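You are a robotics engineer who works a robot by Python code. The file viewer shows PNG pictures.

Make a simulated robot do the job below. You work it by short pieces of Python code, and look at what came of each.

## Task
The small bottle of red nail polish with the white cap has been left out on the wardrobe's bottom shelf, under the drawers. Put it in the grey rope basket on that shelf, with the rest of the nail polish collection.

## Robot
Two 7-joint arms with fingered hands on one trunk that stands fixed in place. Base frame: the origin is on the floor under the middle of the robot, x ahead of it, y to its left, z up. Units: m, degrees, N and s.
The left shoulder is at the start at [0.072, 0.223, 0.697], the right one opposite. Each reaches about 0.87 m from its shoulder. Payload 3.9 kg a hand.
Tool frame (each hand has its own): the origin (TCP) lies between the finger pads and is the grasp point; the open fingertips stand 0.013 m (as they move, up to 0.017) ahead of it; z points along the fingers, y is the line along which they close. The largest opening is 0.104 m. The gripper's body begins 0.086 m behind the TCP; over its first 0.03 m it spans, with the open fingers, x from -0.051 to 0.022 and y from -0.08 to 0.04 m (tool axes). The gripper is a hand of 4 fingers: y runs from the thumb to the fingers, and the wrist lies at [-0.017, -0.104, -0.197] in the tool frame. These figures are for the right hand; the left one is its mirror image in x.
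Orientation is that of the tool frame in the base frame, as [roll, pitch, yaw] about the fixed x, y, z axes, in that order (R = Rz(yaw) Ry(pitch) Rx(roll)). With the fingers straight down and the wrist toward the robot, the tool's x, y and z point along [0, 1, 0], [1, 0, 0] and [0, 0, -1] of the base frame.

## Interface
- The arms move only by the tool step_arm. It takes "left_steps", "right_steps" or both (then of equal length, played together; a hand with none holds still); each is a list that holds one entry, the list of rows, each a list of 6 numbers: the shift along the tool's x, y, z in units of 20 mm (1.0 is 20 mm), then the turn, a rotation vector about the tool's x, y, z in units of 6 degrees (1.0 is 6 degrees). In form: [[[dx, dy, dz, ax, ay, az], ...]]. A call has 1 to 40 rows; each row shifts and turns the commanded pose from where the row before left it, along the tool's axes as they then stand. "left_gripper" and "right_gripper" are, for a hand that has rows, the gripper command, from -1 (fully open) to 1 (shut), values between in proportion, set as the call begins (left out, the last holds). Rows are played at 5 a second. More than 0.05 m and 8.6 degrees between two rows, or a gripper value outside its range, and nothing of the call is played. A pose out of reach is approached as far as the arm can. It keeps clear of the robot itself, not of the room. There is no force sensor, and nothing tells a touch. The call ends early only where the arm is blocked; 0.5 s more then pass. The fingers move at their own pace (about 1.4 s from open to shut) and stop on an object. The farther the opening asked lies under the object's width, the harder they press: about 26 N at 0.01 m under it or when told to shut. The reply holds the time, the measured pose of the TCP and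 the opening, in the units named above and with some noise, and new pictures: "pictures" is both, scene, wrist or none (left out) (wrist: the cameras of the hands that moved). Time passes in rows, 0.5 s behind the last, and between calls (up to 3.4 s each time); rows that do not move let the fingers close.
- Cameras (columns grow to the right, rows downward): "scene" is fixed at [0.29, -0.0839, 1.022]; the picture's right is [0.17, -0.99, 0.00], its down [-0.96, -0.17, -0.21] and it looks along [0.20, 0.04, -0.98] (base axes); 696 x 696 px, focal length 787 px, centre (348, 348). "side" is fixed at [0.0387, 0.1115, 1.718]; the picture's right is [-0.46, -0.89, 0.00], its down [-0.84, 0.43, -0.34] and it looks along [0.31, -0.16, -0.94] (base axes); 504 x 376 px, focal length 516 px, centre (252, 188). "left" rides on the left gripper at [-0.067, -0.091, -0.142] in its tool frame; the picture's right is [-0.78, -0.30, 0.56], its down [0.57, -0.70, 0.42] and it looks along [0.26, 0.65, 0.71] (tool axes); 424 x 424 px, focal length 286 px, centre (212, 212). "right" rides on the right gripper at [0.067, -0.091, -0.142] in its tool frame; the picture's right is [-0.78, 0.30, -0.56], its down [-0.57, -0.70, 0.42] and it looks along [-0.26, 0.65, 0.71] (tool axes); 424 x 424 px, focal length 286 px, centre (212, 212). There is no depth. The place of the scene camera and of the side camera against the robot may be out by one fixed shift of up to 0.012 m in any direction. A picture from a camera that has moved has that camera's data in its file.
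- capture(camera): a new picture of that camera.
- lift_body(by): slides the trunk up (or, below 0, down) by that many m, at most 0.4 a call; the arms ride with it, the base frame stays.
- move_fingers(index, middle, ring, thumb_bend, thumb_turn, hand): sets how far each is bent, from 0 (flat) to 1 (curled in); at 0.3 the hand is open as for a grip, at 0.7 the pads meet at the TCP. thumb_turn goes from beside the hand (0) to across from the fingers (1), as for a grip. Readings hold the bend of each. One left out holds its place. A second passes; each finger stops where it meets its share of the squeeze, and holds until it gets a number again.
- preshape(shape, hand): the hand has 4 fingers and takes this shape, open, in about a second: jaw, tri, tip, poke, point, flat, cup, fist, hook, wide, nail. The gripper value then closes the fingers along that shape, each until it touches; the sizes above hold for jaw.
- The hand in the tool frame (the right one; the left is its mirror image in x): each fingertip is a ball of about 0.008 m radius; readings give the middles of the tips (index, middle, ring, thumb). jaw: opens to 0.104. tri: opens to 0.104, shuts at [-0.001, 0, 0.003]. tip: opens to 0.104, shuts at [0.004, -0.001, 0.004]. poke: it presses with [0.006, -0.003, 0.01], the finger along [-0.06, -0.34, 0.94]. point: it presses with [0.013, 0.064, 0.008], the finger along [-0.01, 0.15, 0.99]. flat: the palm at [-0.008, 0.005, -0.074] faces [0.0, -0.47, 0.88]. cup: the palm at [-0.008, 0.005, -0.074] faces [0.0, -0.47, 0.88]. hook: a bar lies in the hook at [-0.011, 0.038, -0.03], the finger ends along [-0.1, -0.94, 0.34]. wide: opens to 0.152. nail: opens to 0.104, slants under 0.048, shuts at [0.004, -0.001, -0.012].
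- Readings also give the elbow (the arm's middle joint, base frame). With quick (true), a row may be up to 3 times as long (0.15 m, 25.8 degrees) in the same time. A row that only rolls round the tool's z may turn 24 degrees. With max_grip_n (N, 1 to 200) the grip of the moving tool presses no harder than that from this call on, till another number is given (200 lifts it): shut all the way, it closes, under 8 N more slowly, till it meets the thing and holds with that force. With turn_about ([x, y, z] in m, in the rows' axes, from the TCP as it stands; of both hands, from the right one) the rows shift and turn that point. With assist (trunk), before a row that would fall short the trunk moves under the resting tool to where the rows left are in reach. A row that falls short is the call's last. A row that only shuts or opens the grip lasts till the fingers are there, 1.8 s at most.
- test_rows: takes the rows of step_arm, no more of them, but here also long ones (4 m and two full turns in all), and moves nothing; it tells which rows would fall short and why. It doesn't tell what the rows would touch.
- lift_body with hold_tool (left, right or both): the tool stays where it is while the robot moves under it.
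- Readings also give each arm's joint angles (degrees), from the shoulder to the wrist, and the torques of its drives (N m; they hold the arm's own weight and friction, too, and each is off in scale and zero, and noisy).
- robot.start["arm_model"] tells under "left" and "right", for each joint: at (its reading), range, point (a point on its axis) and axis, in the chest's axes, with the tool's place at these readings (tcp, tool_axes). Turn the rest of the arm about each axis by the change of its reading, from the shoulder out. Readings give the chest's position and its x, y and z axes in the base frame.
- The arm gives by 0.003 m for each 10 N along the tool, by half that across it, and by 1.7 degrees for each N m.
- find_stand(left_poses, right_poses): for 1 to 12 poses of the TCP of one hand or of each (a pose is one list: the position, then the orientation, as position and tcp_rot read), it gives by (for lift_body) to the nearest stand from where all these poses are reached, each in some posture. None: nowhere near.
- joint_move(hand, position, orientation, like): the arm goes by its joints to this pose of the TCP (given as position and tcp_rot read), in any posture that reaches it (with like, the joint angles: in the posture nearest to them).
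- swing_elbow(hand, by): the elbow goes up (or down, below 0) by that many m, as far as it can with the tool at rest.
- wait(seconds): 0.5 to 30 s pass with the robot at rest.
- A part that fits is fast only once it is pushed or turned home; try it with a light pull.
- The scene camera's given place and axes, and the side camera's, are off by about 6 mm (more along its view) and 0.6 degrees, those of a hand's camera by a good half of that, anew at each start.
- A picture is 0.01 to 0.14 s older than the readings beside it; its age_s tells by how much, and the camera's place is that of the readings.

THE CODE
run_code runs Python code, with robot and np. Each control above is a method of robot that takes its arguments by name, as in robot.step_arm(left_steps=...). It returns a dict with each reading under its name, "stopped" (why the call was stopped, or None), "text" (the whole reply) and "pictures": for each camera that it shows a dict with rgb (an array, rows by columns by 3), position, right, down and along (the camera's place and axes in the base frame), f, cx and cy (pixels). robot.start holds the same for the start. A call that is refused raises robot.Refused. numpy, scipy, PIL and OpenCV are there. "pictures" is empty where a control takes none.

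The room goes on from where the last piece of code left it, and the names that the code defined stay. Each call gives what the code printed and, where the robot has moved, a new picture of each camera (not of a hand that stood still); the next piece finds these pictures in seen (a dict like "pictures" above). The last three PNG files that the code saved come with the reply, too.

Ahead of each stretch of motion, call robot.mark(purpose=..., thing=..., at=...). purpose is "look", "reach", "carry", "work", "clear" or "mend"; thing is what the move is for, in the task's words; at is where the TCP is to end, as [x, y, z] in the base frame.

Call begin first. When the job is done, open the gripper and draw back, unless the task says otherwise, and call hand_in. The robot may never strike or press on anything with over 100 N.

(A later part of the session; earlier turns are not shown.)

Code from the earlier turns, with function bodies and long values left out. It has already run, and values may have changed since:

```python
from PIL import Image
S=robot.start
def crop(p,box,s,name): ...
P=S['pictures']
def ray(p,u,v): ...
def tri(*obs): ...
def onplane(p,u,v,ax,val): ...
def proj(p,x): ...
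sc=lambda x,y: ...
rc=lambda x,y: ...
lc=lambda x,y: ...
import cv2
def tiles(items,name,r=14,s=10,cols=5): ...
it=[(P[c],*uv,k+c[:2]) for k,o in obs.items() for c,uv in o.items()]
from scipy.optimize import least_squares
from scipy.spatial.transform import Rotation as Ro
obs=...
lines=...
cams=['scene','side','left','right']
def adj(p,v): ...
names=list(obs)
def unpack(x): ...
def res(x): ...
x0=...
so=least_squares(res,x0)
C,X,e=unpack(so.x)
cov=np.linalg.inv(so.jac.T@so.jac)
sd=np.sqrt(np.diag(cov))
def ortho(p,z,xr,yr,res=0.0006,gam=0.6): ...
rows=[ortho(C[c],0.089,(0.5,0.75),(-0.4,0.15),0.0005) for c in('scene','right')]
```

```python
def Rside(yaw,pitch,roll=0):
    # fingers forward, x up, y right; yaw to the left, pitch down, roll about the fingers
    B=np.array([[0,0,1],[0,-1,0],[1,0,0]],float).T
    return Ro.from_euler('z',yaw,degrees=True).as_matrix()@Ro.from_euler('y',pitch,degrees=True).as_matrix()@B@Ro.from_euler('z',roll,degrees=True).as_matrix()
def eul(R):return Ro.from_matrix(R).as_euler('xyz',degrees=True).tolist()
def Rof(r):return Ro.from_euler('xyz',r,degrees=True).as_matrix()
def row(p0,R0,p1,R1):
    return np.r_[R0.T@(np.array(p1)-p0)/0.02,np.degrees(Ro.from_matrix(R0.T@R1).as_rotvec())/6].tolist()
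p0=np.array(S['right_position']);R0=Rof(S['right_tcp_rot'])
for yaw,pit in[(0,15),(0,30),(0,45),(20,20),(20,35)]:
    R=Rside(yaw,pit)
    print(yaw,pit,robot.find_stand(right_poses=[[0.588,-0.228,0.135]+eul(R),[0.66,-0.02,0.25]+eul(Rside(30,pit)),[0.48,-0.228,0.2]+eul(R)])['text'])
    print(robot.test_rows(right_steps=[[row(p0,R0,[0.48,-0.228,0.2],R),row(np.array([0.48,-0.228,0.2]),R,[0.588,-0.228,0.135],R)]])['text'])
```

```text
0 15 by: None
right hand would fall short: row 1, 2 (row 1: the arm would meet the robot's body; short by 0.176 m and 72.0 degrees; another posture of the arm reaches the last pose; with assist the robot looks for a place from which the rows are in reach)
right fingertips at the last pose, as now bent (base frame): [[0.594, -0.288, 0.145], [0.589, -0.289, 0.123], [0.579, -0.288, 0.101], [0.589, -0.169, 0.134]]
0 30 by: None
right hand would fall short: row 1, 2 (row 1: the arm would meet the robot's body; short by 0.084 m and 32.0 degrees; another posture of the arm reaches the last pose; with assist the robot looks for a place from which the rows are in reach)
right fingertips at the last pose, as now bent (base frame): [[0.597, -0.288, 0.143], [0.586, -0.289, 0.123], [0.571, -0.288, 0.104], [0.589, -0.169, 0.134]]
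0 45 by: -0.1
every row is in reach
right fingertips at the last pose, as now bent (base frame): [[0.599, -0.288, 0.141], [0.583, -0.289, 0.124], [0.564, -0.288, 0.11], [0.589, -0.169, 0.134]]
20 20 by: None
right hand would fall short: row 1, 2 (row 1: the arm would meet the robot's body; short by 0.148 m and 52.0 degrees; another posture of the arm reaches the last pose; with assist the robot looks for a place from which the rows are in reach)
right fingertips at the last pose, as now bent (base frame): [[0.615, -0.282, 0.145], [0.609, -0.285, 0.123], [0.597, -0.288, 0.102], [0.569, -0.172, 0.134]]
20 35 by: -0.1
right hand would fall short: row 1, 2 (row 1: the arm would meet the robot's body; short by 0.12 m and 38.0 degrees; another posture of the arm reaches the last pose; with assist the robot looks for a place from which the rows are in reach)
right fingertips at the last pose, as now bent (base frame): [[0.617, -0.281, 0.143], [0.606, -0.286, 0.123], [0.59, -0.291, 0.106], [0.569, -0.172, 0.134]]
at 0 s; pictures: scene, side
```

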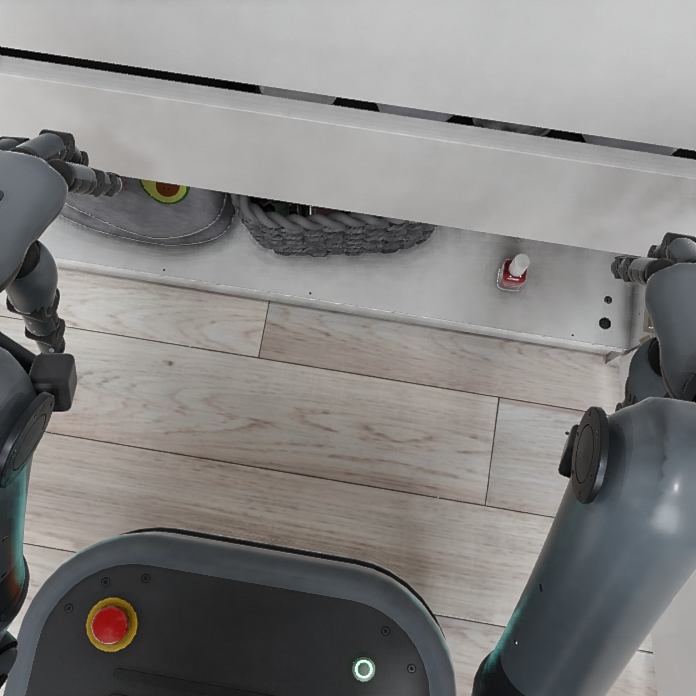

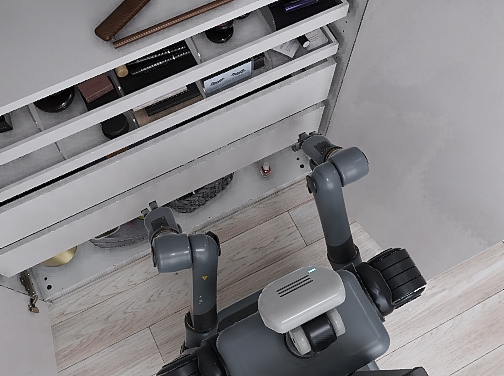

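```python
def fs(p,R):
    return robot.find_stand(right_poses=[list(p)+eul(R)])['by']
for name,p in[('grasp',[0.588,-0.228,0.14]),('pre',[0.53,-0.228,0.18]),('place',[0.65,-0.02,0.24])]:
    print(name)
    for roll in(0,-30,30):
        for yaw in(-15,0,20,40):
            print(' roll',roll,'yaw',yaw,[fs(p,Rside(yaw,pit,roll)) for pit in(0,10,20,30,40,50)])
print(Rside(0,0,-30).round(2))
for z in (0.2,0.25,0.3,0.35):
    print(z,[onplane(C['scene'],u,v,2,z).tolist() for u,v in[(160,531),(360,563),(440,620),(30,600)]])
```

```text
grasp
code7:8: UserWarning: Gimbal lock detected. Setting third angle to zero since it is not possible to uniquely determine all angles.
  print(' roll',roll,'yaw',yaw,[fs(p,Rside(yaw,pit,roll)) for pit in(0,10,20,30,40,50)])
 roll 0 yaw -15 [-0.1, -0.1, -0.1, -0.1, 0.0, -0.1]
 roll 0 yaw 0 [-0.1, None, -0.1, 0.0, -0.1, -0.1]
 roll 0 yaw 20 [None, None, -0.1, 0.0, -0.1, -0.1]
 roll 0 yaw 40 [-0.1, -0.1, -0.1, -0.1, 0.0, -0.1]
 roll -30 yaw -15 [None, None, None, None, 0.0, 0.0]
 roll -30 yaw 0 [None, None, None, 0.0, 0.0, 0.0]
 roll -30 yaw 20 [None, None, None, 0.0, -0.1, 0.0]
 roll -30 yaw 40 [None, -0.1, -0.1, -0.1, 0.0, 0.0]
 roll 30 yaw -15 [-0.1, -0.1, -0.1, -0.1, -0.1, -0.1]
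 roll 30 yaw 0 [-0.1, -0.1, -0.1, -0.1, -0.1, -0.1]
 roll 30 yaw 20 [-0.1, -0.1, -0.1, -0.1, -0.1, -0.1]
 roll 30 yaw 40 [-0.1, -0.1, -0.1, -0.1, -0.1, -0.1]
pre
 roll 0 yaw -15 [-0.1, -0.1, -0.1, 0.0, 0.0, -0.1]
 roll 0 yaw 0 [-0.1, 0.0, -0.1, 0.0, 0.0, 0.0]
 roll 0 yaw 20 [None, 0.0, -0.1, 0.0, 0.0, 0.0]
 roll 0 yaw 40 [None, -0.1, -0.1, 0.0, 0.0, 0.0]
 roll -30 yaw -15 [None, None, 0.0, 0.0, None, 0.0]
 roll -30 yaw 0 [None, None, 0.0, 0.0, 0.1, 0.1]
 roll -30 yaw 20 [None, None, None, 0.0, 0.1, 0.0]
 roll -30 yaw 40 [-0.1, -0.1, -0.1, -0.1, 0.0, 0.0]
 roll 30 yaw -15 [-0.1, -0.1, -0.1, -0.1, -0.1, -0.1]
 roll 30 yaw 0 [-0.1, -0.1, 0.0, 0.0, 0.0, 0.0]
 roll 30 yaw 20 [-0.1, 0.0, 0.0, 0.0, 0.0, 0.0]
 roll 30 yaw 40 [-0.1, 0.0, 0.0, 0.0, 0.0, 0.0]
place
 roll 0 yaw -15 [None, None, None, None, None, None]
 roll 0 yaw 0 [None, None, -0.1, -0.1, -0.1, -0.1]
 roll 0 yaw 20 [-0.1, -0.1, 0.0, None, -0.1, -0.1]
 roll 0 yaw 40 [None, -0.1, -0.1, -0.1, -0.1, -0.1]
 roll -30 yaw -15 [None, None, None, None, None, None]
 roll -30 yaw 0 [None, -0.1, None, None, None, None]
 roll -30 yaw 20 [None, -0.1, None, 0.0, None, -0.1]
 roll -30 yaw 40 [None, None, 0.0, -0.1, -0.1, -0.1]
 roll 30 yaw -15 [None, None, None, None, None, None]
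 roll 30 yaw 0 [-0.1, -0.1, -0.1, -0.1, -0.1, None]
 roll 30 yaw 20 [-0.1, -0.1, -0.1, -0.1, -0.1, -0.1]
 roll 30 yaw 40 [-0.1, -0.1, -0.1, -0.1, -0.1, -0.1]
[[ 0.    0.    1.  ]
 [ 0.5  -0.87  0.  ]
 [ 0.87  0.5   0.  ]]
0.2 [[0.2299, 0.1056, 0.2], [0.2329, -0.0994, 0.2], [0.1923, -0.1865, 0.2], [0.1427, 0.2191, 0.2]]
0.25 [[0.2332, 0.0942, 0.25], [0.236, -0.0983, 0.25], [0.1979, -0.18, 0.25], [0.1514, 0.2008, 0.25]]
0.3 [[0.2366, 0.0828, 0.3], [0.2392, -0.0971, 0.3], [0.2035, -0.1736, 0.3], [0.16, 0.1824, 0.3]]
0.35 [[0.2399, 0.0714, 0.35], [0.2423, -0.096, 0.35], [0.2091, -0.1671, 0.35], [0.1687, 0.1641, 0.35]]
at 0 s; pictures: scene, side
```

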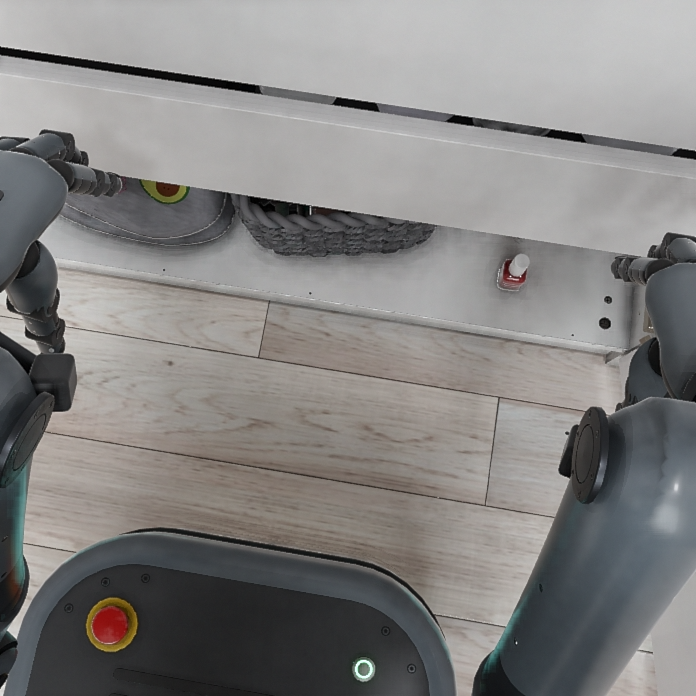

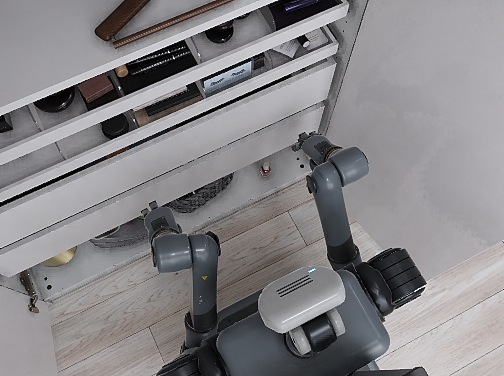

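```python
for z in(0.07,0.09):
    print([onplane(C['side'],u/2.4,v/2.4,2,z).tolist() for u,v in[(853,535),(910,597)]])
    print([onplane(C['scene'],u,v,2,z).tolist() for u,v in[(620,362),(652,650),(655,694)]])
    print([onplane(C['right'],u,v,2,z).tolist() for u,v in[(146,330),(133,422)]])
print([onplane(C['side'],u/2.4,v/2.4,2,z).tolist() for z in(0.07,0.2,0.4) for u,v in[(1030,668),(1209,580)]])
AM=S['arm_model']['right']
def fk(q,chest,AM=AM):
    R=np.eye(3);t=np.zeros(3);pts=[]
    for i in range(7):
        a=np.array(AM['axis'][i]);pt=np.array(AM['point'][i])
        pts.append(R@pt+t+chest)
        Ri=Ro.from_rotvec(a/np.linalg.norm(a)*np.radians(q[i]-AM['at'][i])).as_matrix()
        t=R@(pt-Ri@pt)+t;R=R@Ri
    return R@np.array(AM['tcp'])+t+chest,R@np.array(AM['tool_axes']).T,np.array(pts)
print(fk(AM['at'],np.array(S['chest position'])))
lo,hi=np.array(AM['range']).T
def ik(p,R,chest,q0,w=0.002):
    def f(q):
        a,b,_=fk(q,chest)
        return np.r_[(a-p)*100,Ro.from_matrix(b.T@R).as_rotvec()*20,(q-q0)*w]
    s=least_squares(f,np.clip(q0,lo+.1,hi-.1),bounds=(lo,hi));return s.x,np.linalg.norm(s.fun[:6])
def interp(pa,Ra,pb,Rb,t):
    return np.array(pa)+(np.array(pb)-np.array(pa))*t,Ra@Ro.from_rotvec(Ro.from_matrix(Ra.T@Rb).as_rotvec()*t).as_matrix()
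ch=np.array([0,0,0.5767])
for yawg,pitg in[(0,45),(15,40)]:
    q=np.array(AM['at']);way=[(p0-[0,0,0.12],R0),([0.52,-0.24,0.2],Rside(yawg,pitg)),([0.588,-0.228,0.135],Rside(yawg,pitg)),([0.56,-0.2,0.27],Rside(20,20)),([0.65,-0.02,0.25],Rside(35,10))]
    for a,b in zip(way[:-1],way[1:]):
        for t in np.linspace(0.2,1,5):
            q,er=ik(*interp(*a,*b,t),ch,q)
        pts=fk(q,ch)[2];print(b[0],q.round(0),round(er,3),'elbow',pts[3].round(3),'wrist',pts[5].round(3))
```

```text
[[0.3001, -0.4136, 0.07], [0.19, -0.4376, 0.07]]
[[0.5126, -0.3771, 0.07], [0.1858, -0.446, 0.07], [0.1395, -0.4536, 0.07]]
[[0.4955, -0.3662, 0.07], [0.3655, -0.4107, 0.07]]
[[0.2969, -0.4072, 0.09], [0.1881, -0.4309, 0.09]]
[[0.5077, -0.3708, 0.09], [0.1879, -0.4383, 0.09], [0.1426, -0.4457, 0.09]]
[[0.4897, -0.3599, 0.09], [0.3645, -0.4028, 0.09]]
[[0.0355, -0.529, 0.07], [0.0254, -0.8139, 0.07], [0.0353, -0.4783, 0.2], [0.026, -0.7406, 0.2], [0.0351, -0.4002, 0.4], [0.027, -0.6279, 0.4]]
(array([ 0.4297, -0.2627,  0.4661]), array([[-7.e-04,  1.e+00, -1.e-04],
       [ 1.e+00,  7.e-04,  3.e-04],
       [ 3.e-04, -1.e-04, -1.e+00]]), array([[ 0.0703, -0.1532,  0.6968],
       [ 0.0701, -0.2227,  0.6968],
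       [ 0.0694, -0.2218,  0.61  ],
       [ 0.0973, -0.2192,  0.4074],
       [ 0.1865, -0.2184,  0.4769],
       [ 0.3253, -0.2796,  0.6626],
       [ 0.3584, -0.2795,  0.6187]]))
[0.52, -0.24, 0.2] [-17. -23. -11. 102. -71. -55. 122.] 0.001 elbow [ 0.028 -0.104  0.314] wrist [ 0.369 -0.136  0.327]
[0.588, -0.228, 0.135] [ -1. -18.  -3.  79. -73. -54. 135.] 0.0 elbow [ 0.097 -0.132  0.302] wrist [ 0.437 -0.124  0.262]
[0.56, -0.2, 0.27] [-20. -10. -14. 107. -67. -28. 135.] 0.0 elbow [ 0.003 -0.166  0.299] wrist [ 0.345 -0.167  0.322]
[0.65, -0.02, 0.25] [  3.  -7. -21.  77. -90. -25. 172.] 0.622 elbow [ 0.113 -0.178  0.293] wrist [ 0.43  -0.048  0.276]
[0.52, -0.24, 0.2] [-23. -23.  -8. 108. -58. -36. 105.] 0.002 elbow [ 0.003 -0.104  0.32 ] wrist [ 0.337 -0.181  0.314]
[0.588, -0.228, 0.135] [ -7. -20.   2.  85. -69. -32. 123.] 0.0 elbow [ 0.069 -0.128  0.302] wrist [ 0.405 -0.169  0.249]
[0.56, -0.2, 0.27] [-22. -21.  -9. 107. -67. -20. 125.] 0.0 elbow [ 0.007 -0.112  0.315] wrist [ 0.345 -0.167  0.322]
[0.65, -0.02, 0.25] [  3.  -7. -21.  77. -90. -25. 172.] 0.622 elbow [ 0.113 -0.178  0.293] wrist [ 0.43  -0.048  0.276]
at 0 s; pictures: none, as the robot has not moved
```

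```python
robot.mark(purpose='reach',thing='small bottle of red nail polish with the white cap',at=[0.429,-0.262,0.367])
r=robot.lift_body(by=-0.10);print(r['text'])
P1={c:robot.capture(camera=c)['pictures'][c] for c in('left','right')}
def gcrop(p,box,s,name,g=0.65):
    im=(255*(np.array(p['rgb'])/255.)**g).astype(np.uint8)
    im=Image.fromarray(im).crop(box);im.resize((int(im.width*s),int(im.height*s)),Image.BICUBIC).save(name)
gcrop(P1['left'],(244,100,424,280),6,'a.png');gcrop(P1['right'],(0,60,220,280),5,'b.png')
```

```text
time: 1.8
left_position: [0.419, 0.1306, 0.4051]
left_tcp_rot: [-180.0, 0.0, 89.9]
left_finger_gap: 0.1038
left_shape: jaw
left_bend: [0.3, 0.3, 0.3, 0.3, 0.98]
left_fingertips: [[-0.0127, 0.0593, 0.0036], [0.0114, 0.0595, 0.0039], [0.035, 0.0604, -0.0007], [-0.0003, -0.0608, 0.0006]]
left_joint angles: [6.5, -1.9, -28.7, 142.7, -18.5, -115.1, 18.0]
left_joint torques: [6.4, -2.54, -0.46, 4.54, -0.49, 0.82, 0.1]
left_elbow: [0.1301, 0.1954, 0.3148]
right_position: [0.4286, -0.2623, 0.3667]
right_tcp_rot: [-180.0, 0.0, 90.0]
right_finger_gap: 0.1035
right_shape: jaw
right_bend: [0.3, 0.3, 0.3, 0.3, 0.98]
right_fingertips: [[0.0121, 0.0594, 0.0025], [-0.0104, 0.0602, 0.0043], [-0.0347, 0.0604, 0.0005], [0.0002, -0.0598, 0.0005]]
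right_joint angles: [-0.4, -0.5, -1.1, 143.8, -1.1, -106.4, 0.2]
right_joint torques: [6.62, 0.15, -0.17, 5.73, -0.6, 0.83, -0.05]
right_elbow: [0.096, -0.222, 0.3101]
trunk travel left (down, up): [-0.05, 0.89]
chest position: [-0.0005, -0.0006, 0.5967]
chest axes: [[1.0, 0.0, -0.0001], [0.0, 1.0, 0.0], [0.0001, 0.0, 1.0]]
at 2 s; pictures: scene, right, left, side, a.png, b.png
```

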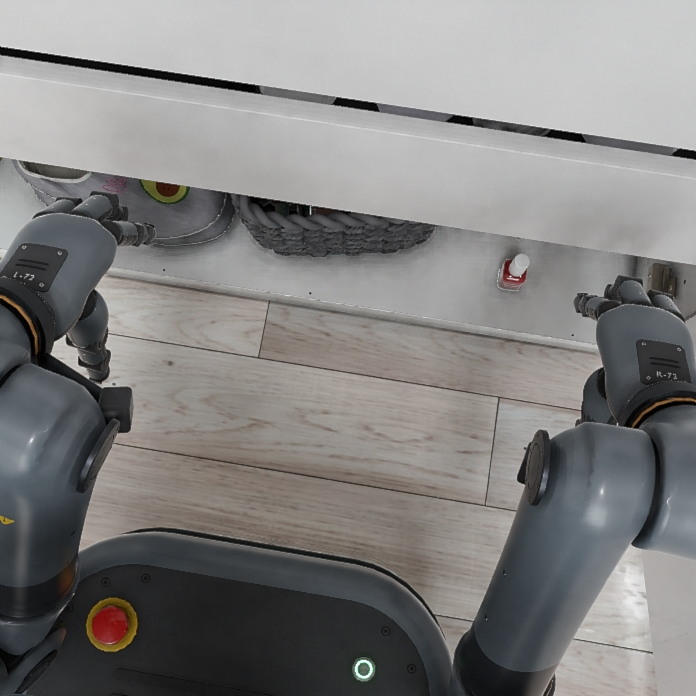

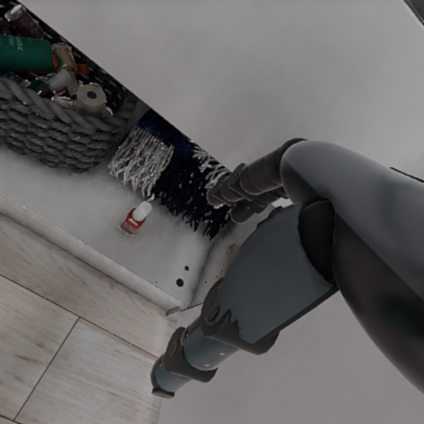

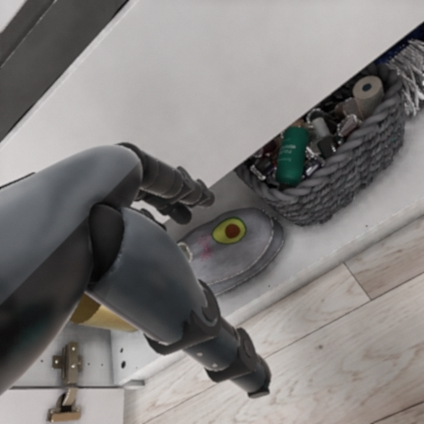

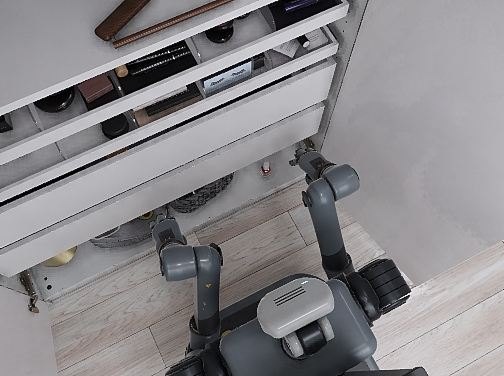

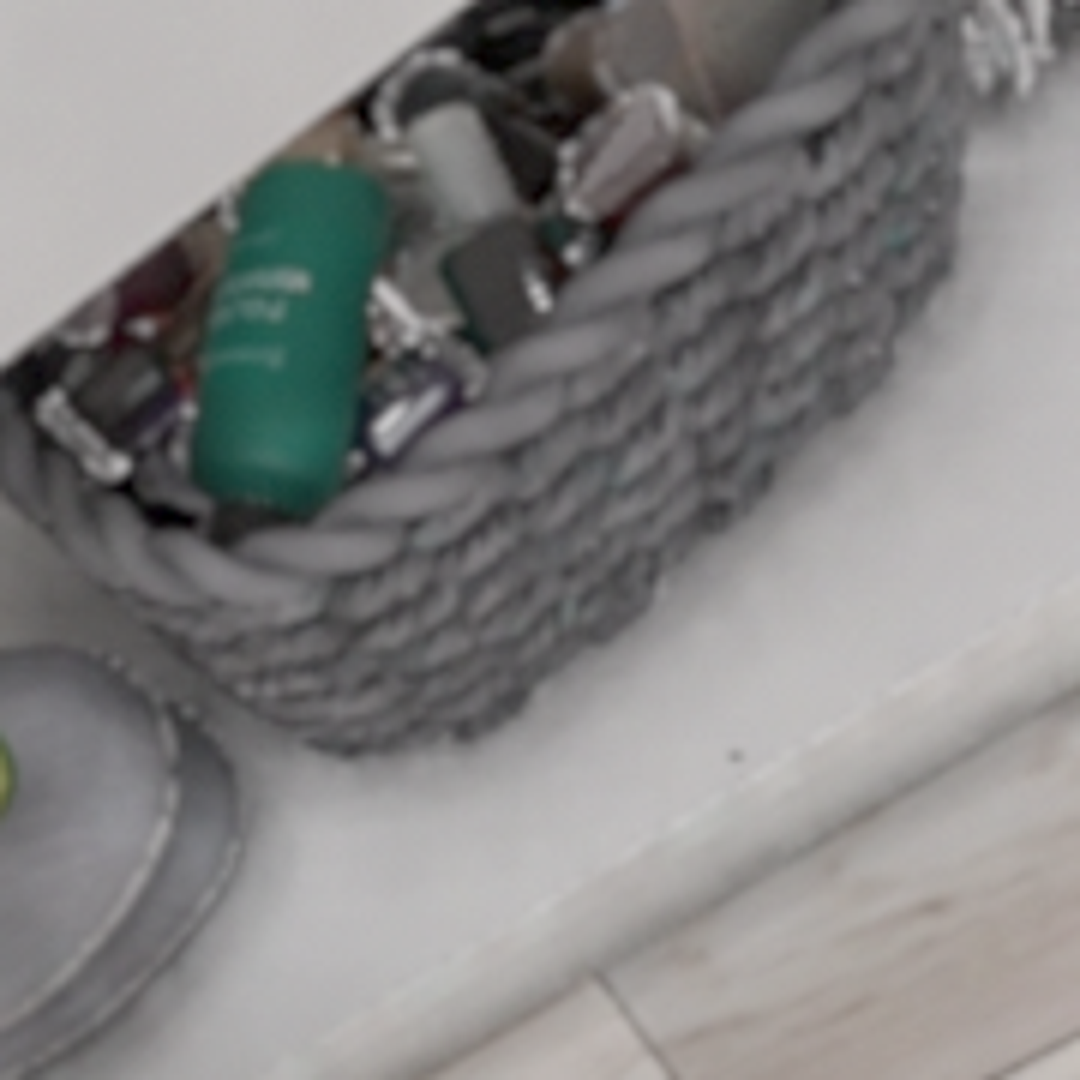

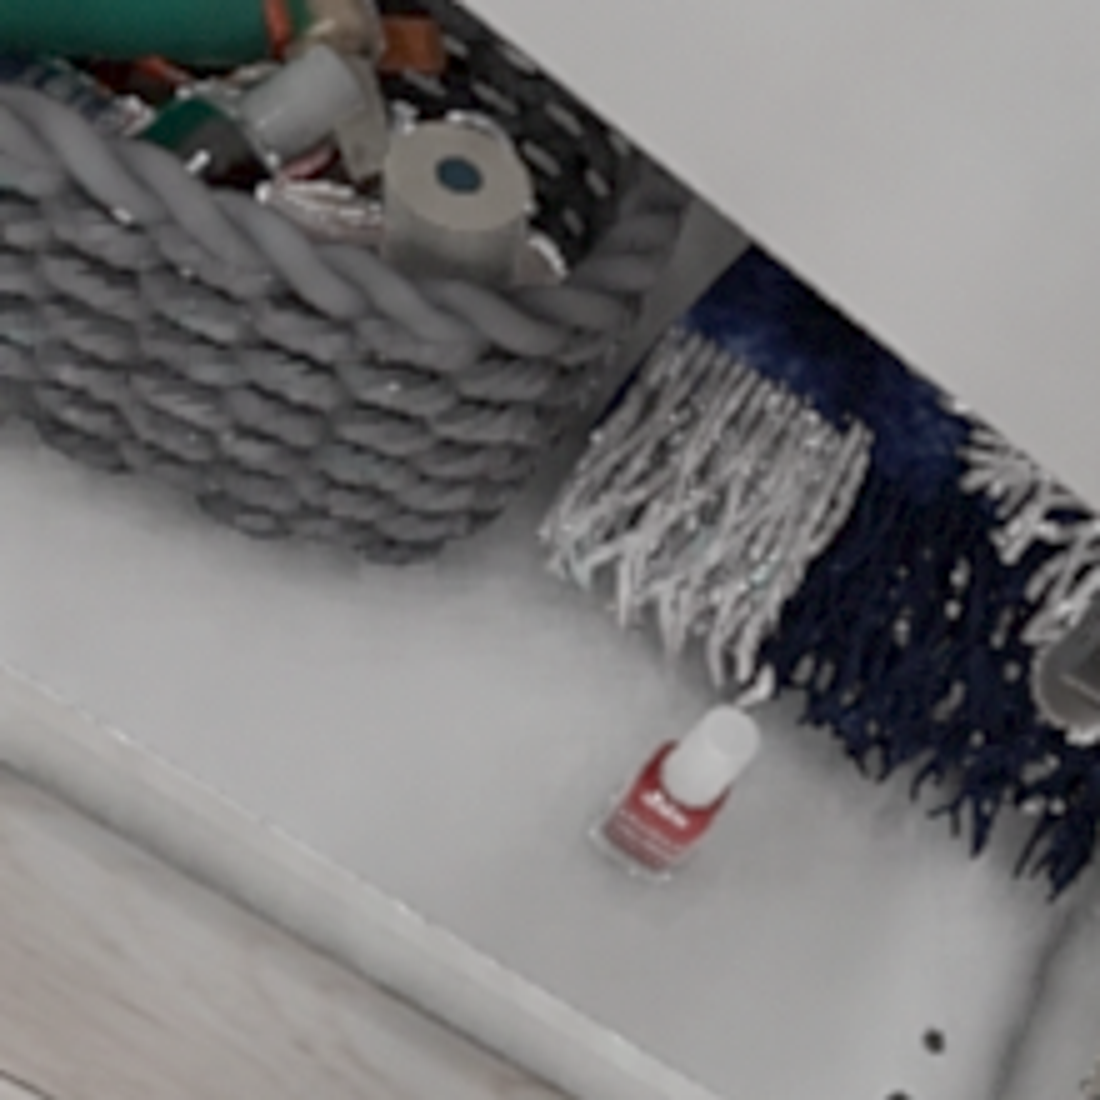

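```python
def avg(c,n=6):
    ps=[robot.capture(camera=c)['pictures'][c] for _ in range(n)]
    p=dict(ps[0]);p['rgb']=np.mean([np.array(q['rgb'],float) for q in ps],0)
    for k in('position','right','down','along'):p[k]=np.mean([q[k] for q in ps],0)
    return p
P1={c:avg(c) for c in('left','right')}
C1={c:adj(P1[c],so.x[6*cams.index(c):6*cams.index(c)+6]) for c in P1}
gcrop(P1['left'],(234,50,424,210),7,'a.png',0.55);gcrop(P1['right'],(0,0,160,160),7,'b.png',0.5)
rows=[np.hstack([ortho(C1[c],z,(0.56,0.80),(-0.16,0.13),0.00045,0.5) for c in('left','right')]) for z in(0.18,0.21)]
Image.fromarray(np.vstack(rows)).save('c.png')
```

```text
at 2 s; pictures: a.png, b.png, c.png
```

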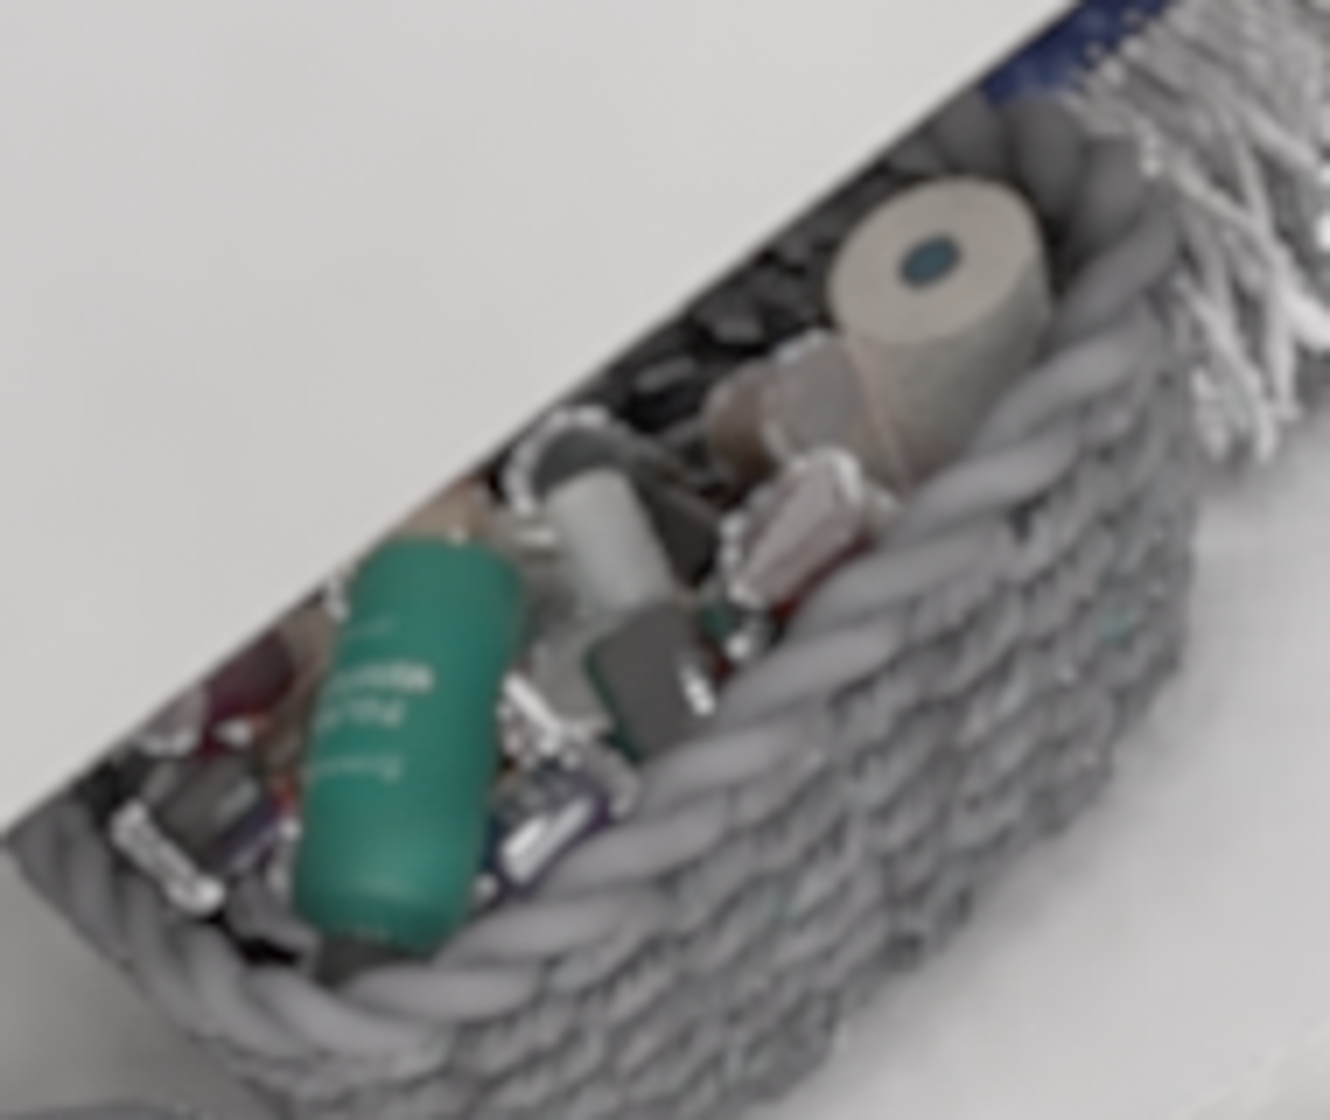

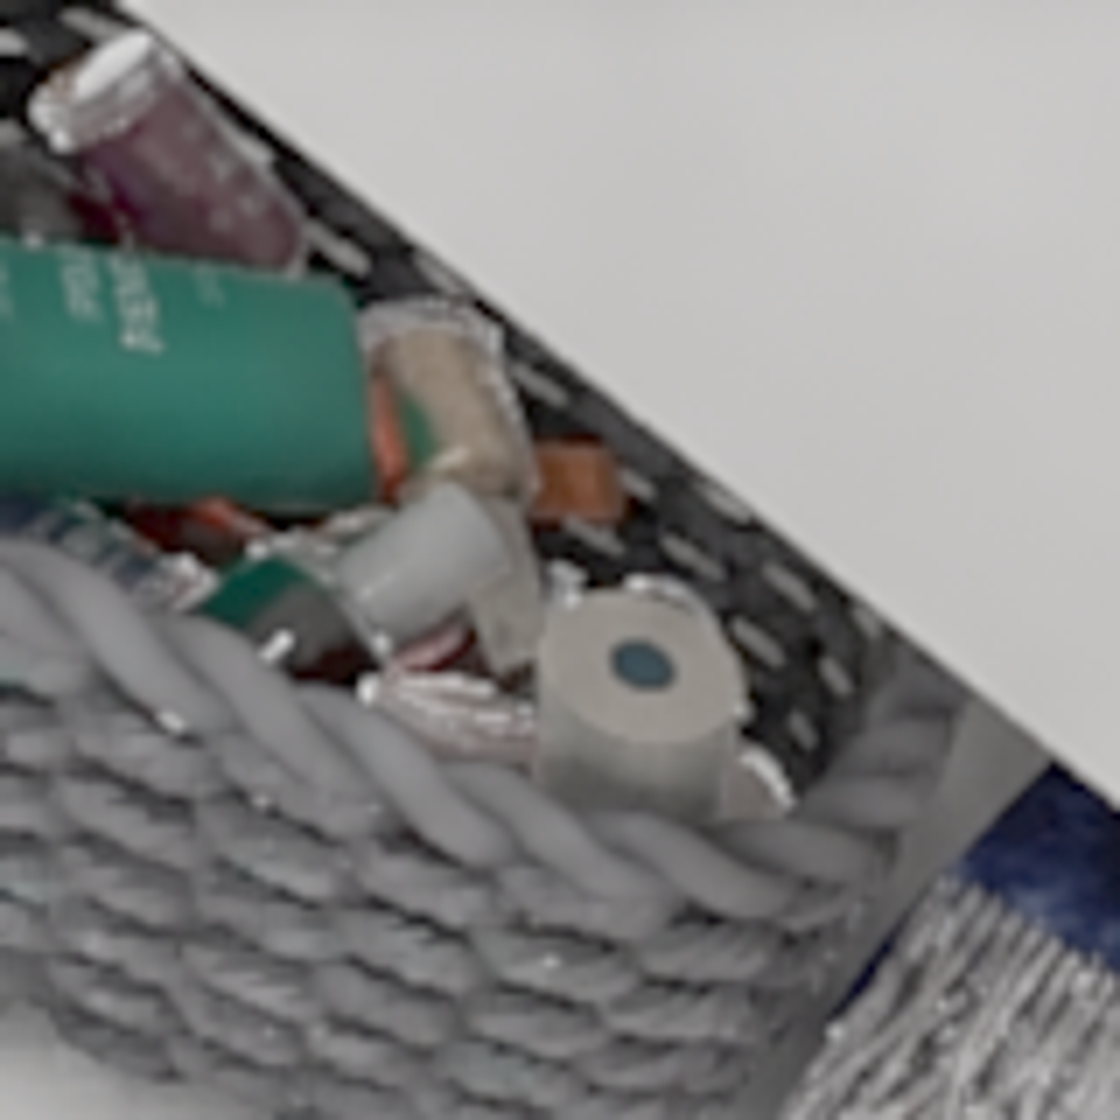

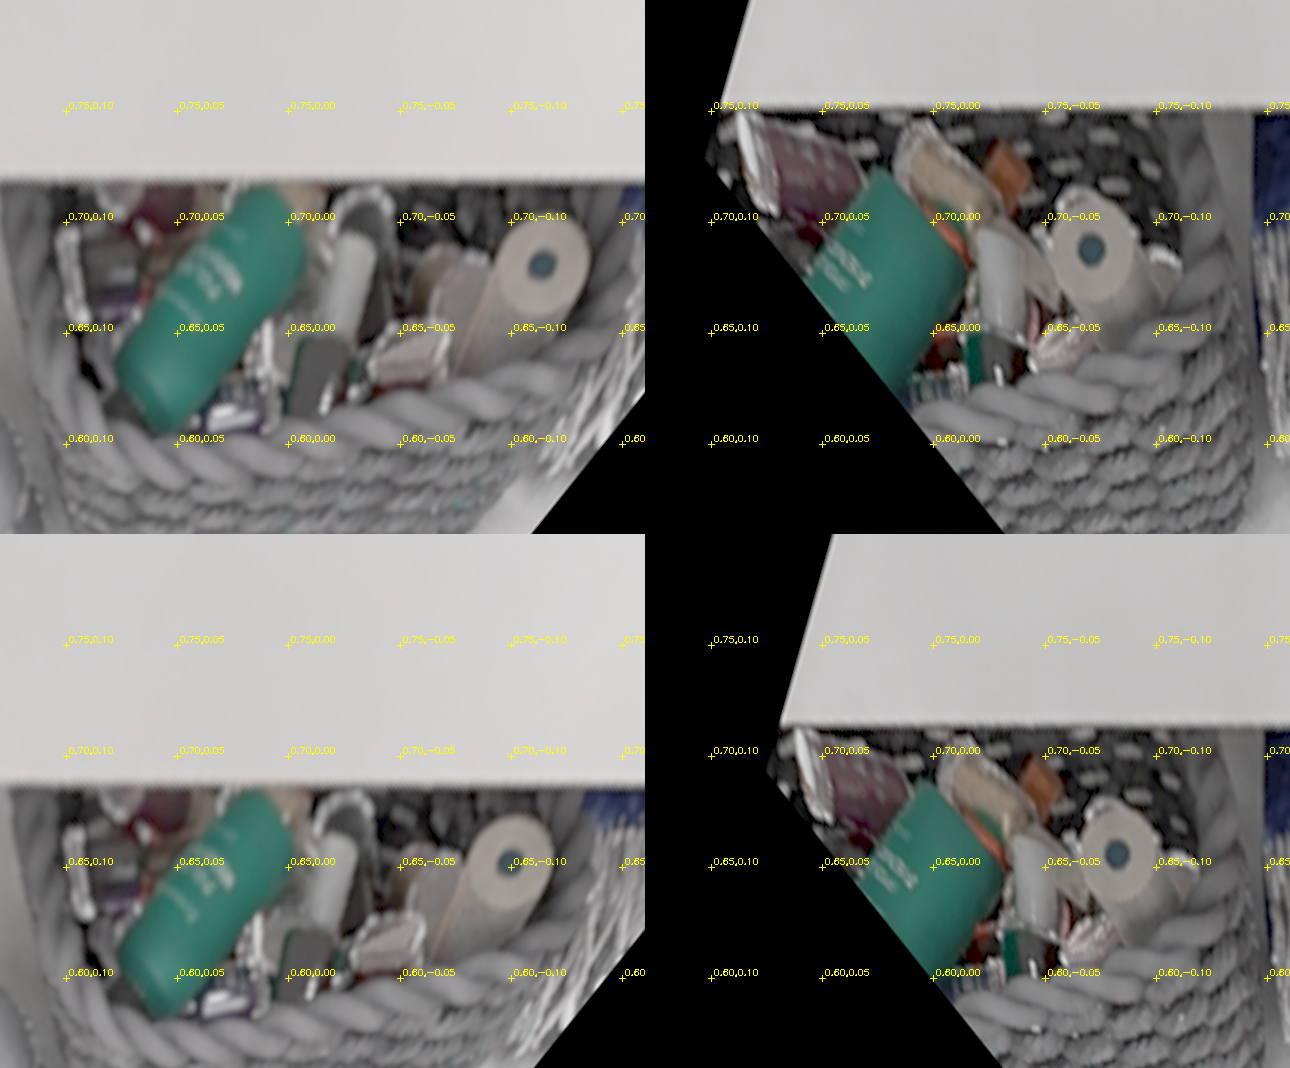

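```python
L=lambda x,y:(C1['left'],234+x/7,50+y/7)
Rr=lambda x,y:(C1['right'],x/7,y/7)
for n,a,b in[('tan top',(931,262),(642,665)),('greycap top',(585,482),(482,520)),('greycap base',(638,598),(362,608)),('green text',(428,680),(142,347)),('pink',(800,520),(460,715)),('dkgreen corner',(590,655),(240,570)),('beige',(470,500),(480,440)),('dark btl top',(585,415),(650,582)),('rope1',(1020,478),(600,880)),('rope1b',(1020,478),(450,820)),('rope2',(1100,370),(750,890)),('rope3',(900,560),(450,820)),('rope3b',(900,560),(290,770))]:
    print(n,tri(L(*a),Rr(*b)))
print('cap',tri((C['scene'],522.5,260.5),(C['right'],123.5,231.9),(C1['right'],733/5,60+733/5)))
for n,uv in[('s1',(179.9,283)),('s2',(186.8,268.2))]:print(n,proj(C1['right'],X[n]),uv)
gcrop(C1['right'],(105,190,165,250),16,'a.png',1)
gcrop(C['scene'],(485,243,545,303),16,'b.png',1)
```

```text
tan top (array([ 0.6336, -0.0901,  0.2302]), [0.0007, 0.0007])
greycap top (array([ 0.6882, -0.0315,  0.184 ]), [0.0005, 0.0005])
greycap base (array([ 0.6638, -0.025 ,  0.1672]), [0.0004, 0.0004])
green text (array([0.6636, 0.0239, 0.1885]), [0.0007, 0.0007])
pink (array([ 0.6454, -0.0569,  0.1779]), [0.0009, 0.0009])
dkgreen corner (array([ 0.653 , -0.0079,  0.17  ]), [0.0019, 0.0019])
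beige (array([ 0.7171, -0.013 ,  0.1749]), [0.001, 0.001])
dark btl top (array([ 0.7318, -0.0497,  0.1596]), [0.001, 0.001])
rope1 (array([ 0.6318, -0.0949,  0.1704]), [0.006, 0.006])
rope1b (array([ 0.6013, -0.0802,  0.2014]), [0.0011, 0.0011])
rope2 (array([ 0.6391, -0.1182,  0.1811]), [0.0099, 0.0099])
rope3 (array([ 0.6297, -0.0672,  0.1673]), [0.0018, 0.0018])
rope3b (array([ 0.5988, -0.0554,  0.1976]), [0.0038, 0.0038])
cap (array([ 0.5883, -0.2278,  0.1635]), [0.0004, 0.0003, 0.0007])
s1 [179.88295026 283.08104098] (179.9, 283)
s2 [186.59684331 268.44088937] (186.8, 268.2)
at 2 s; pictures: a.png, b.png
```

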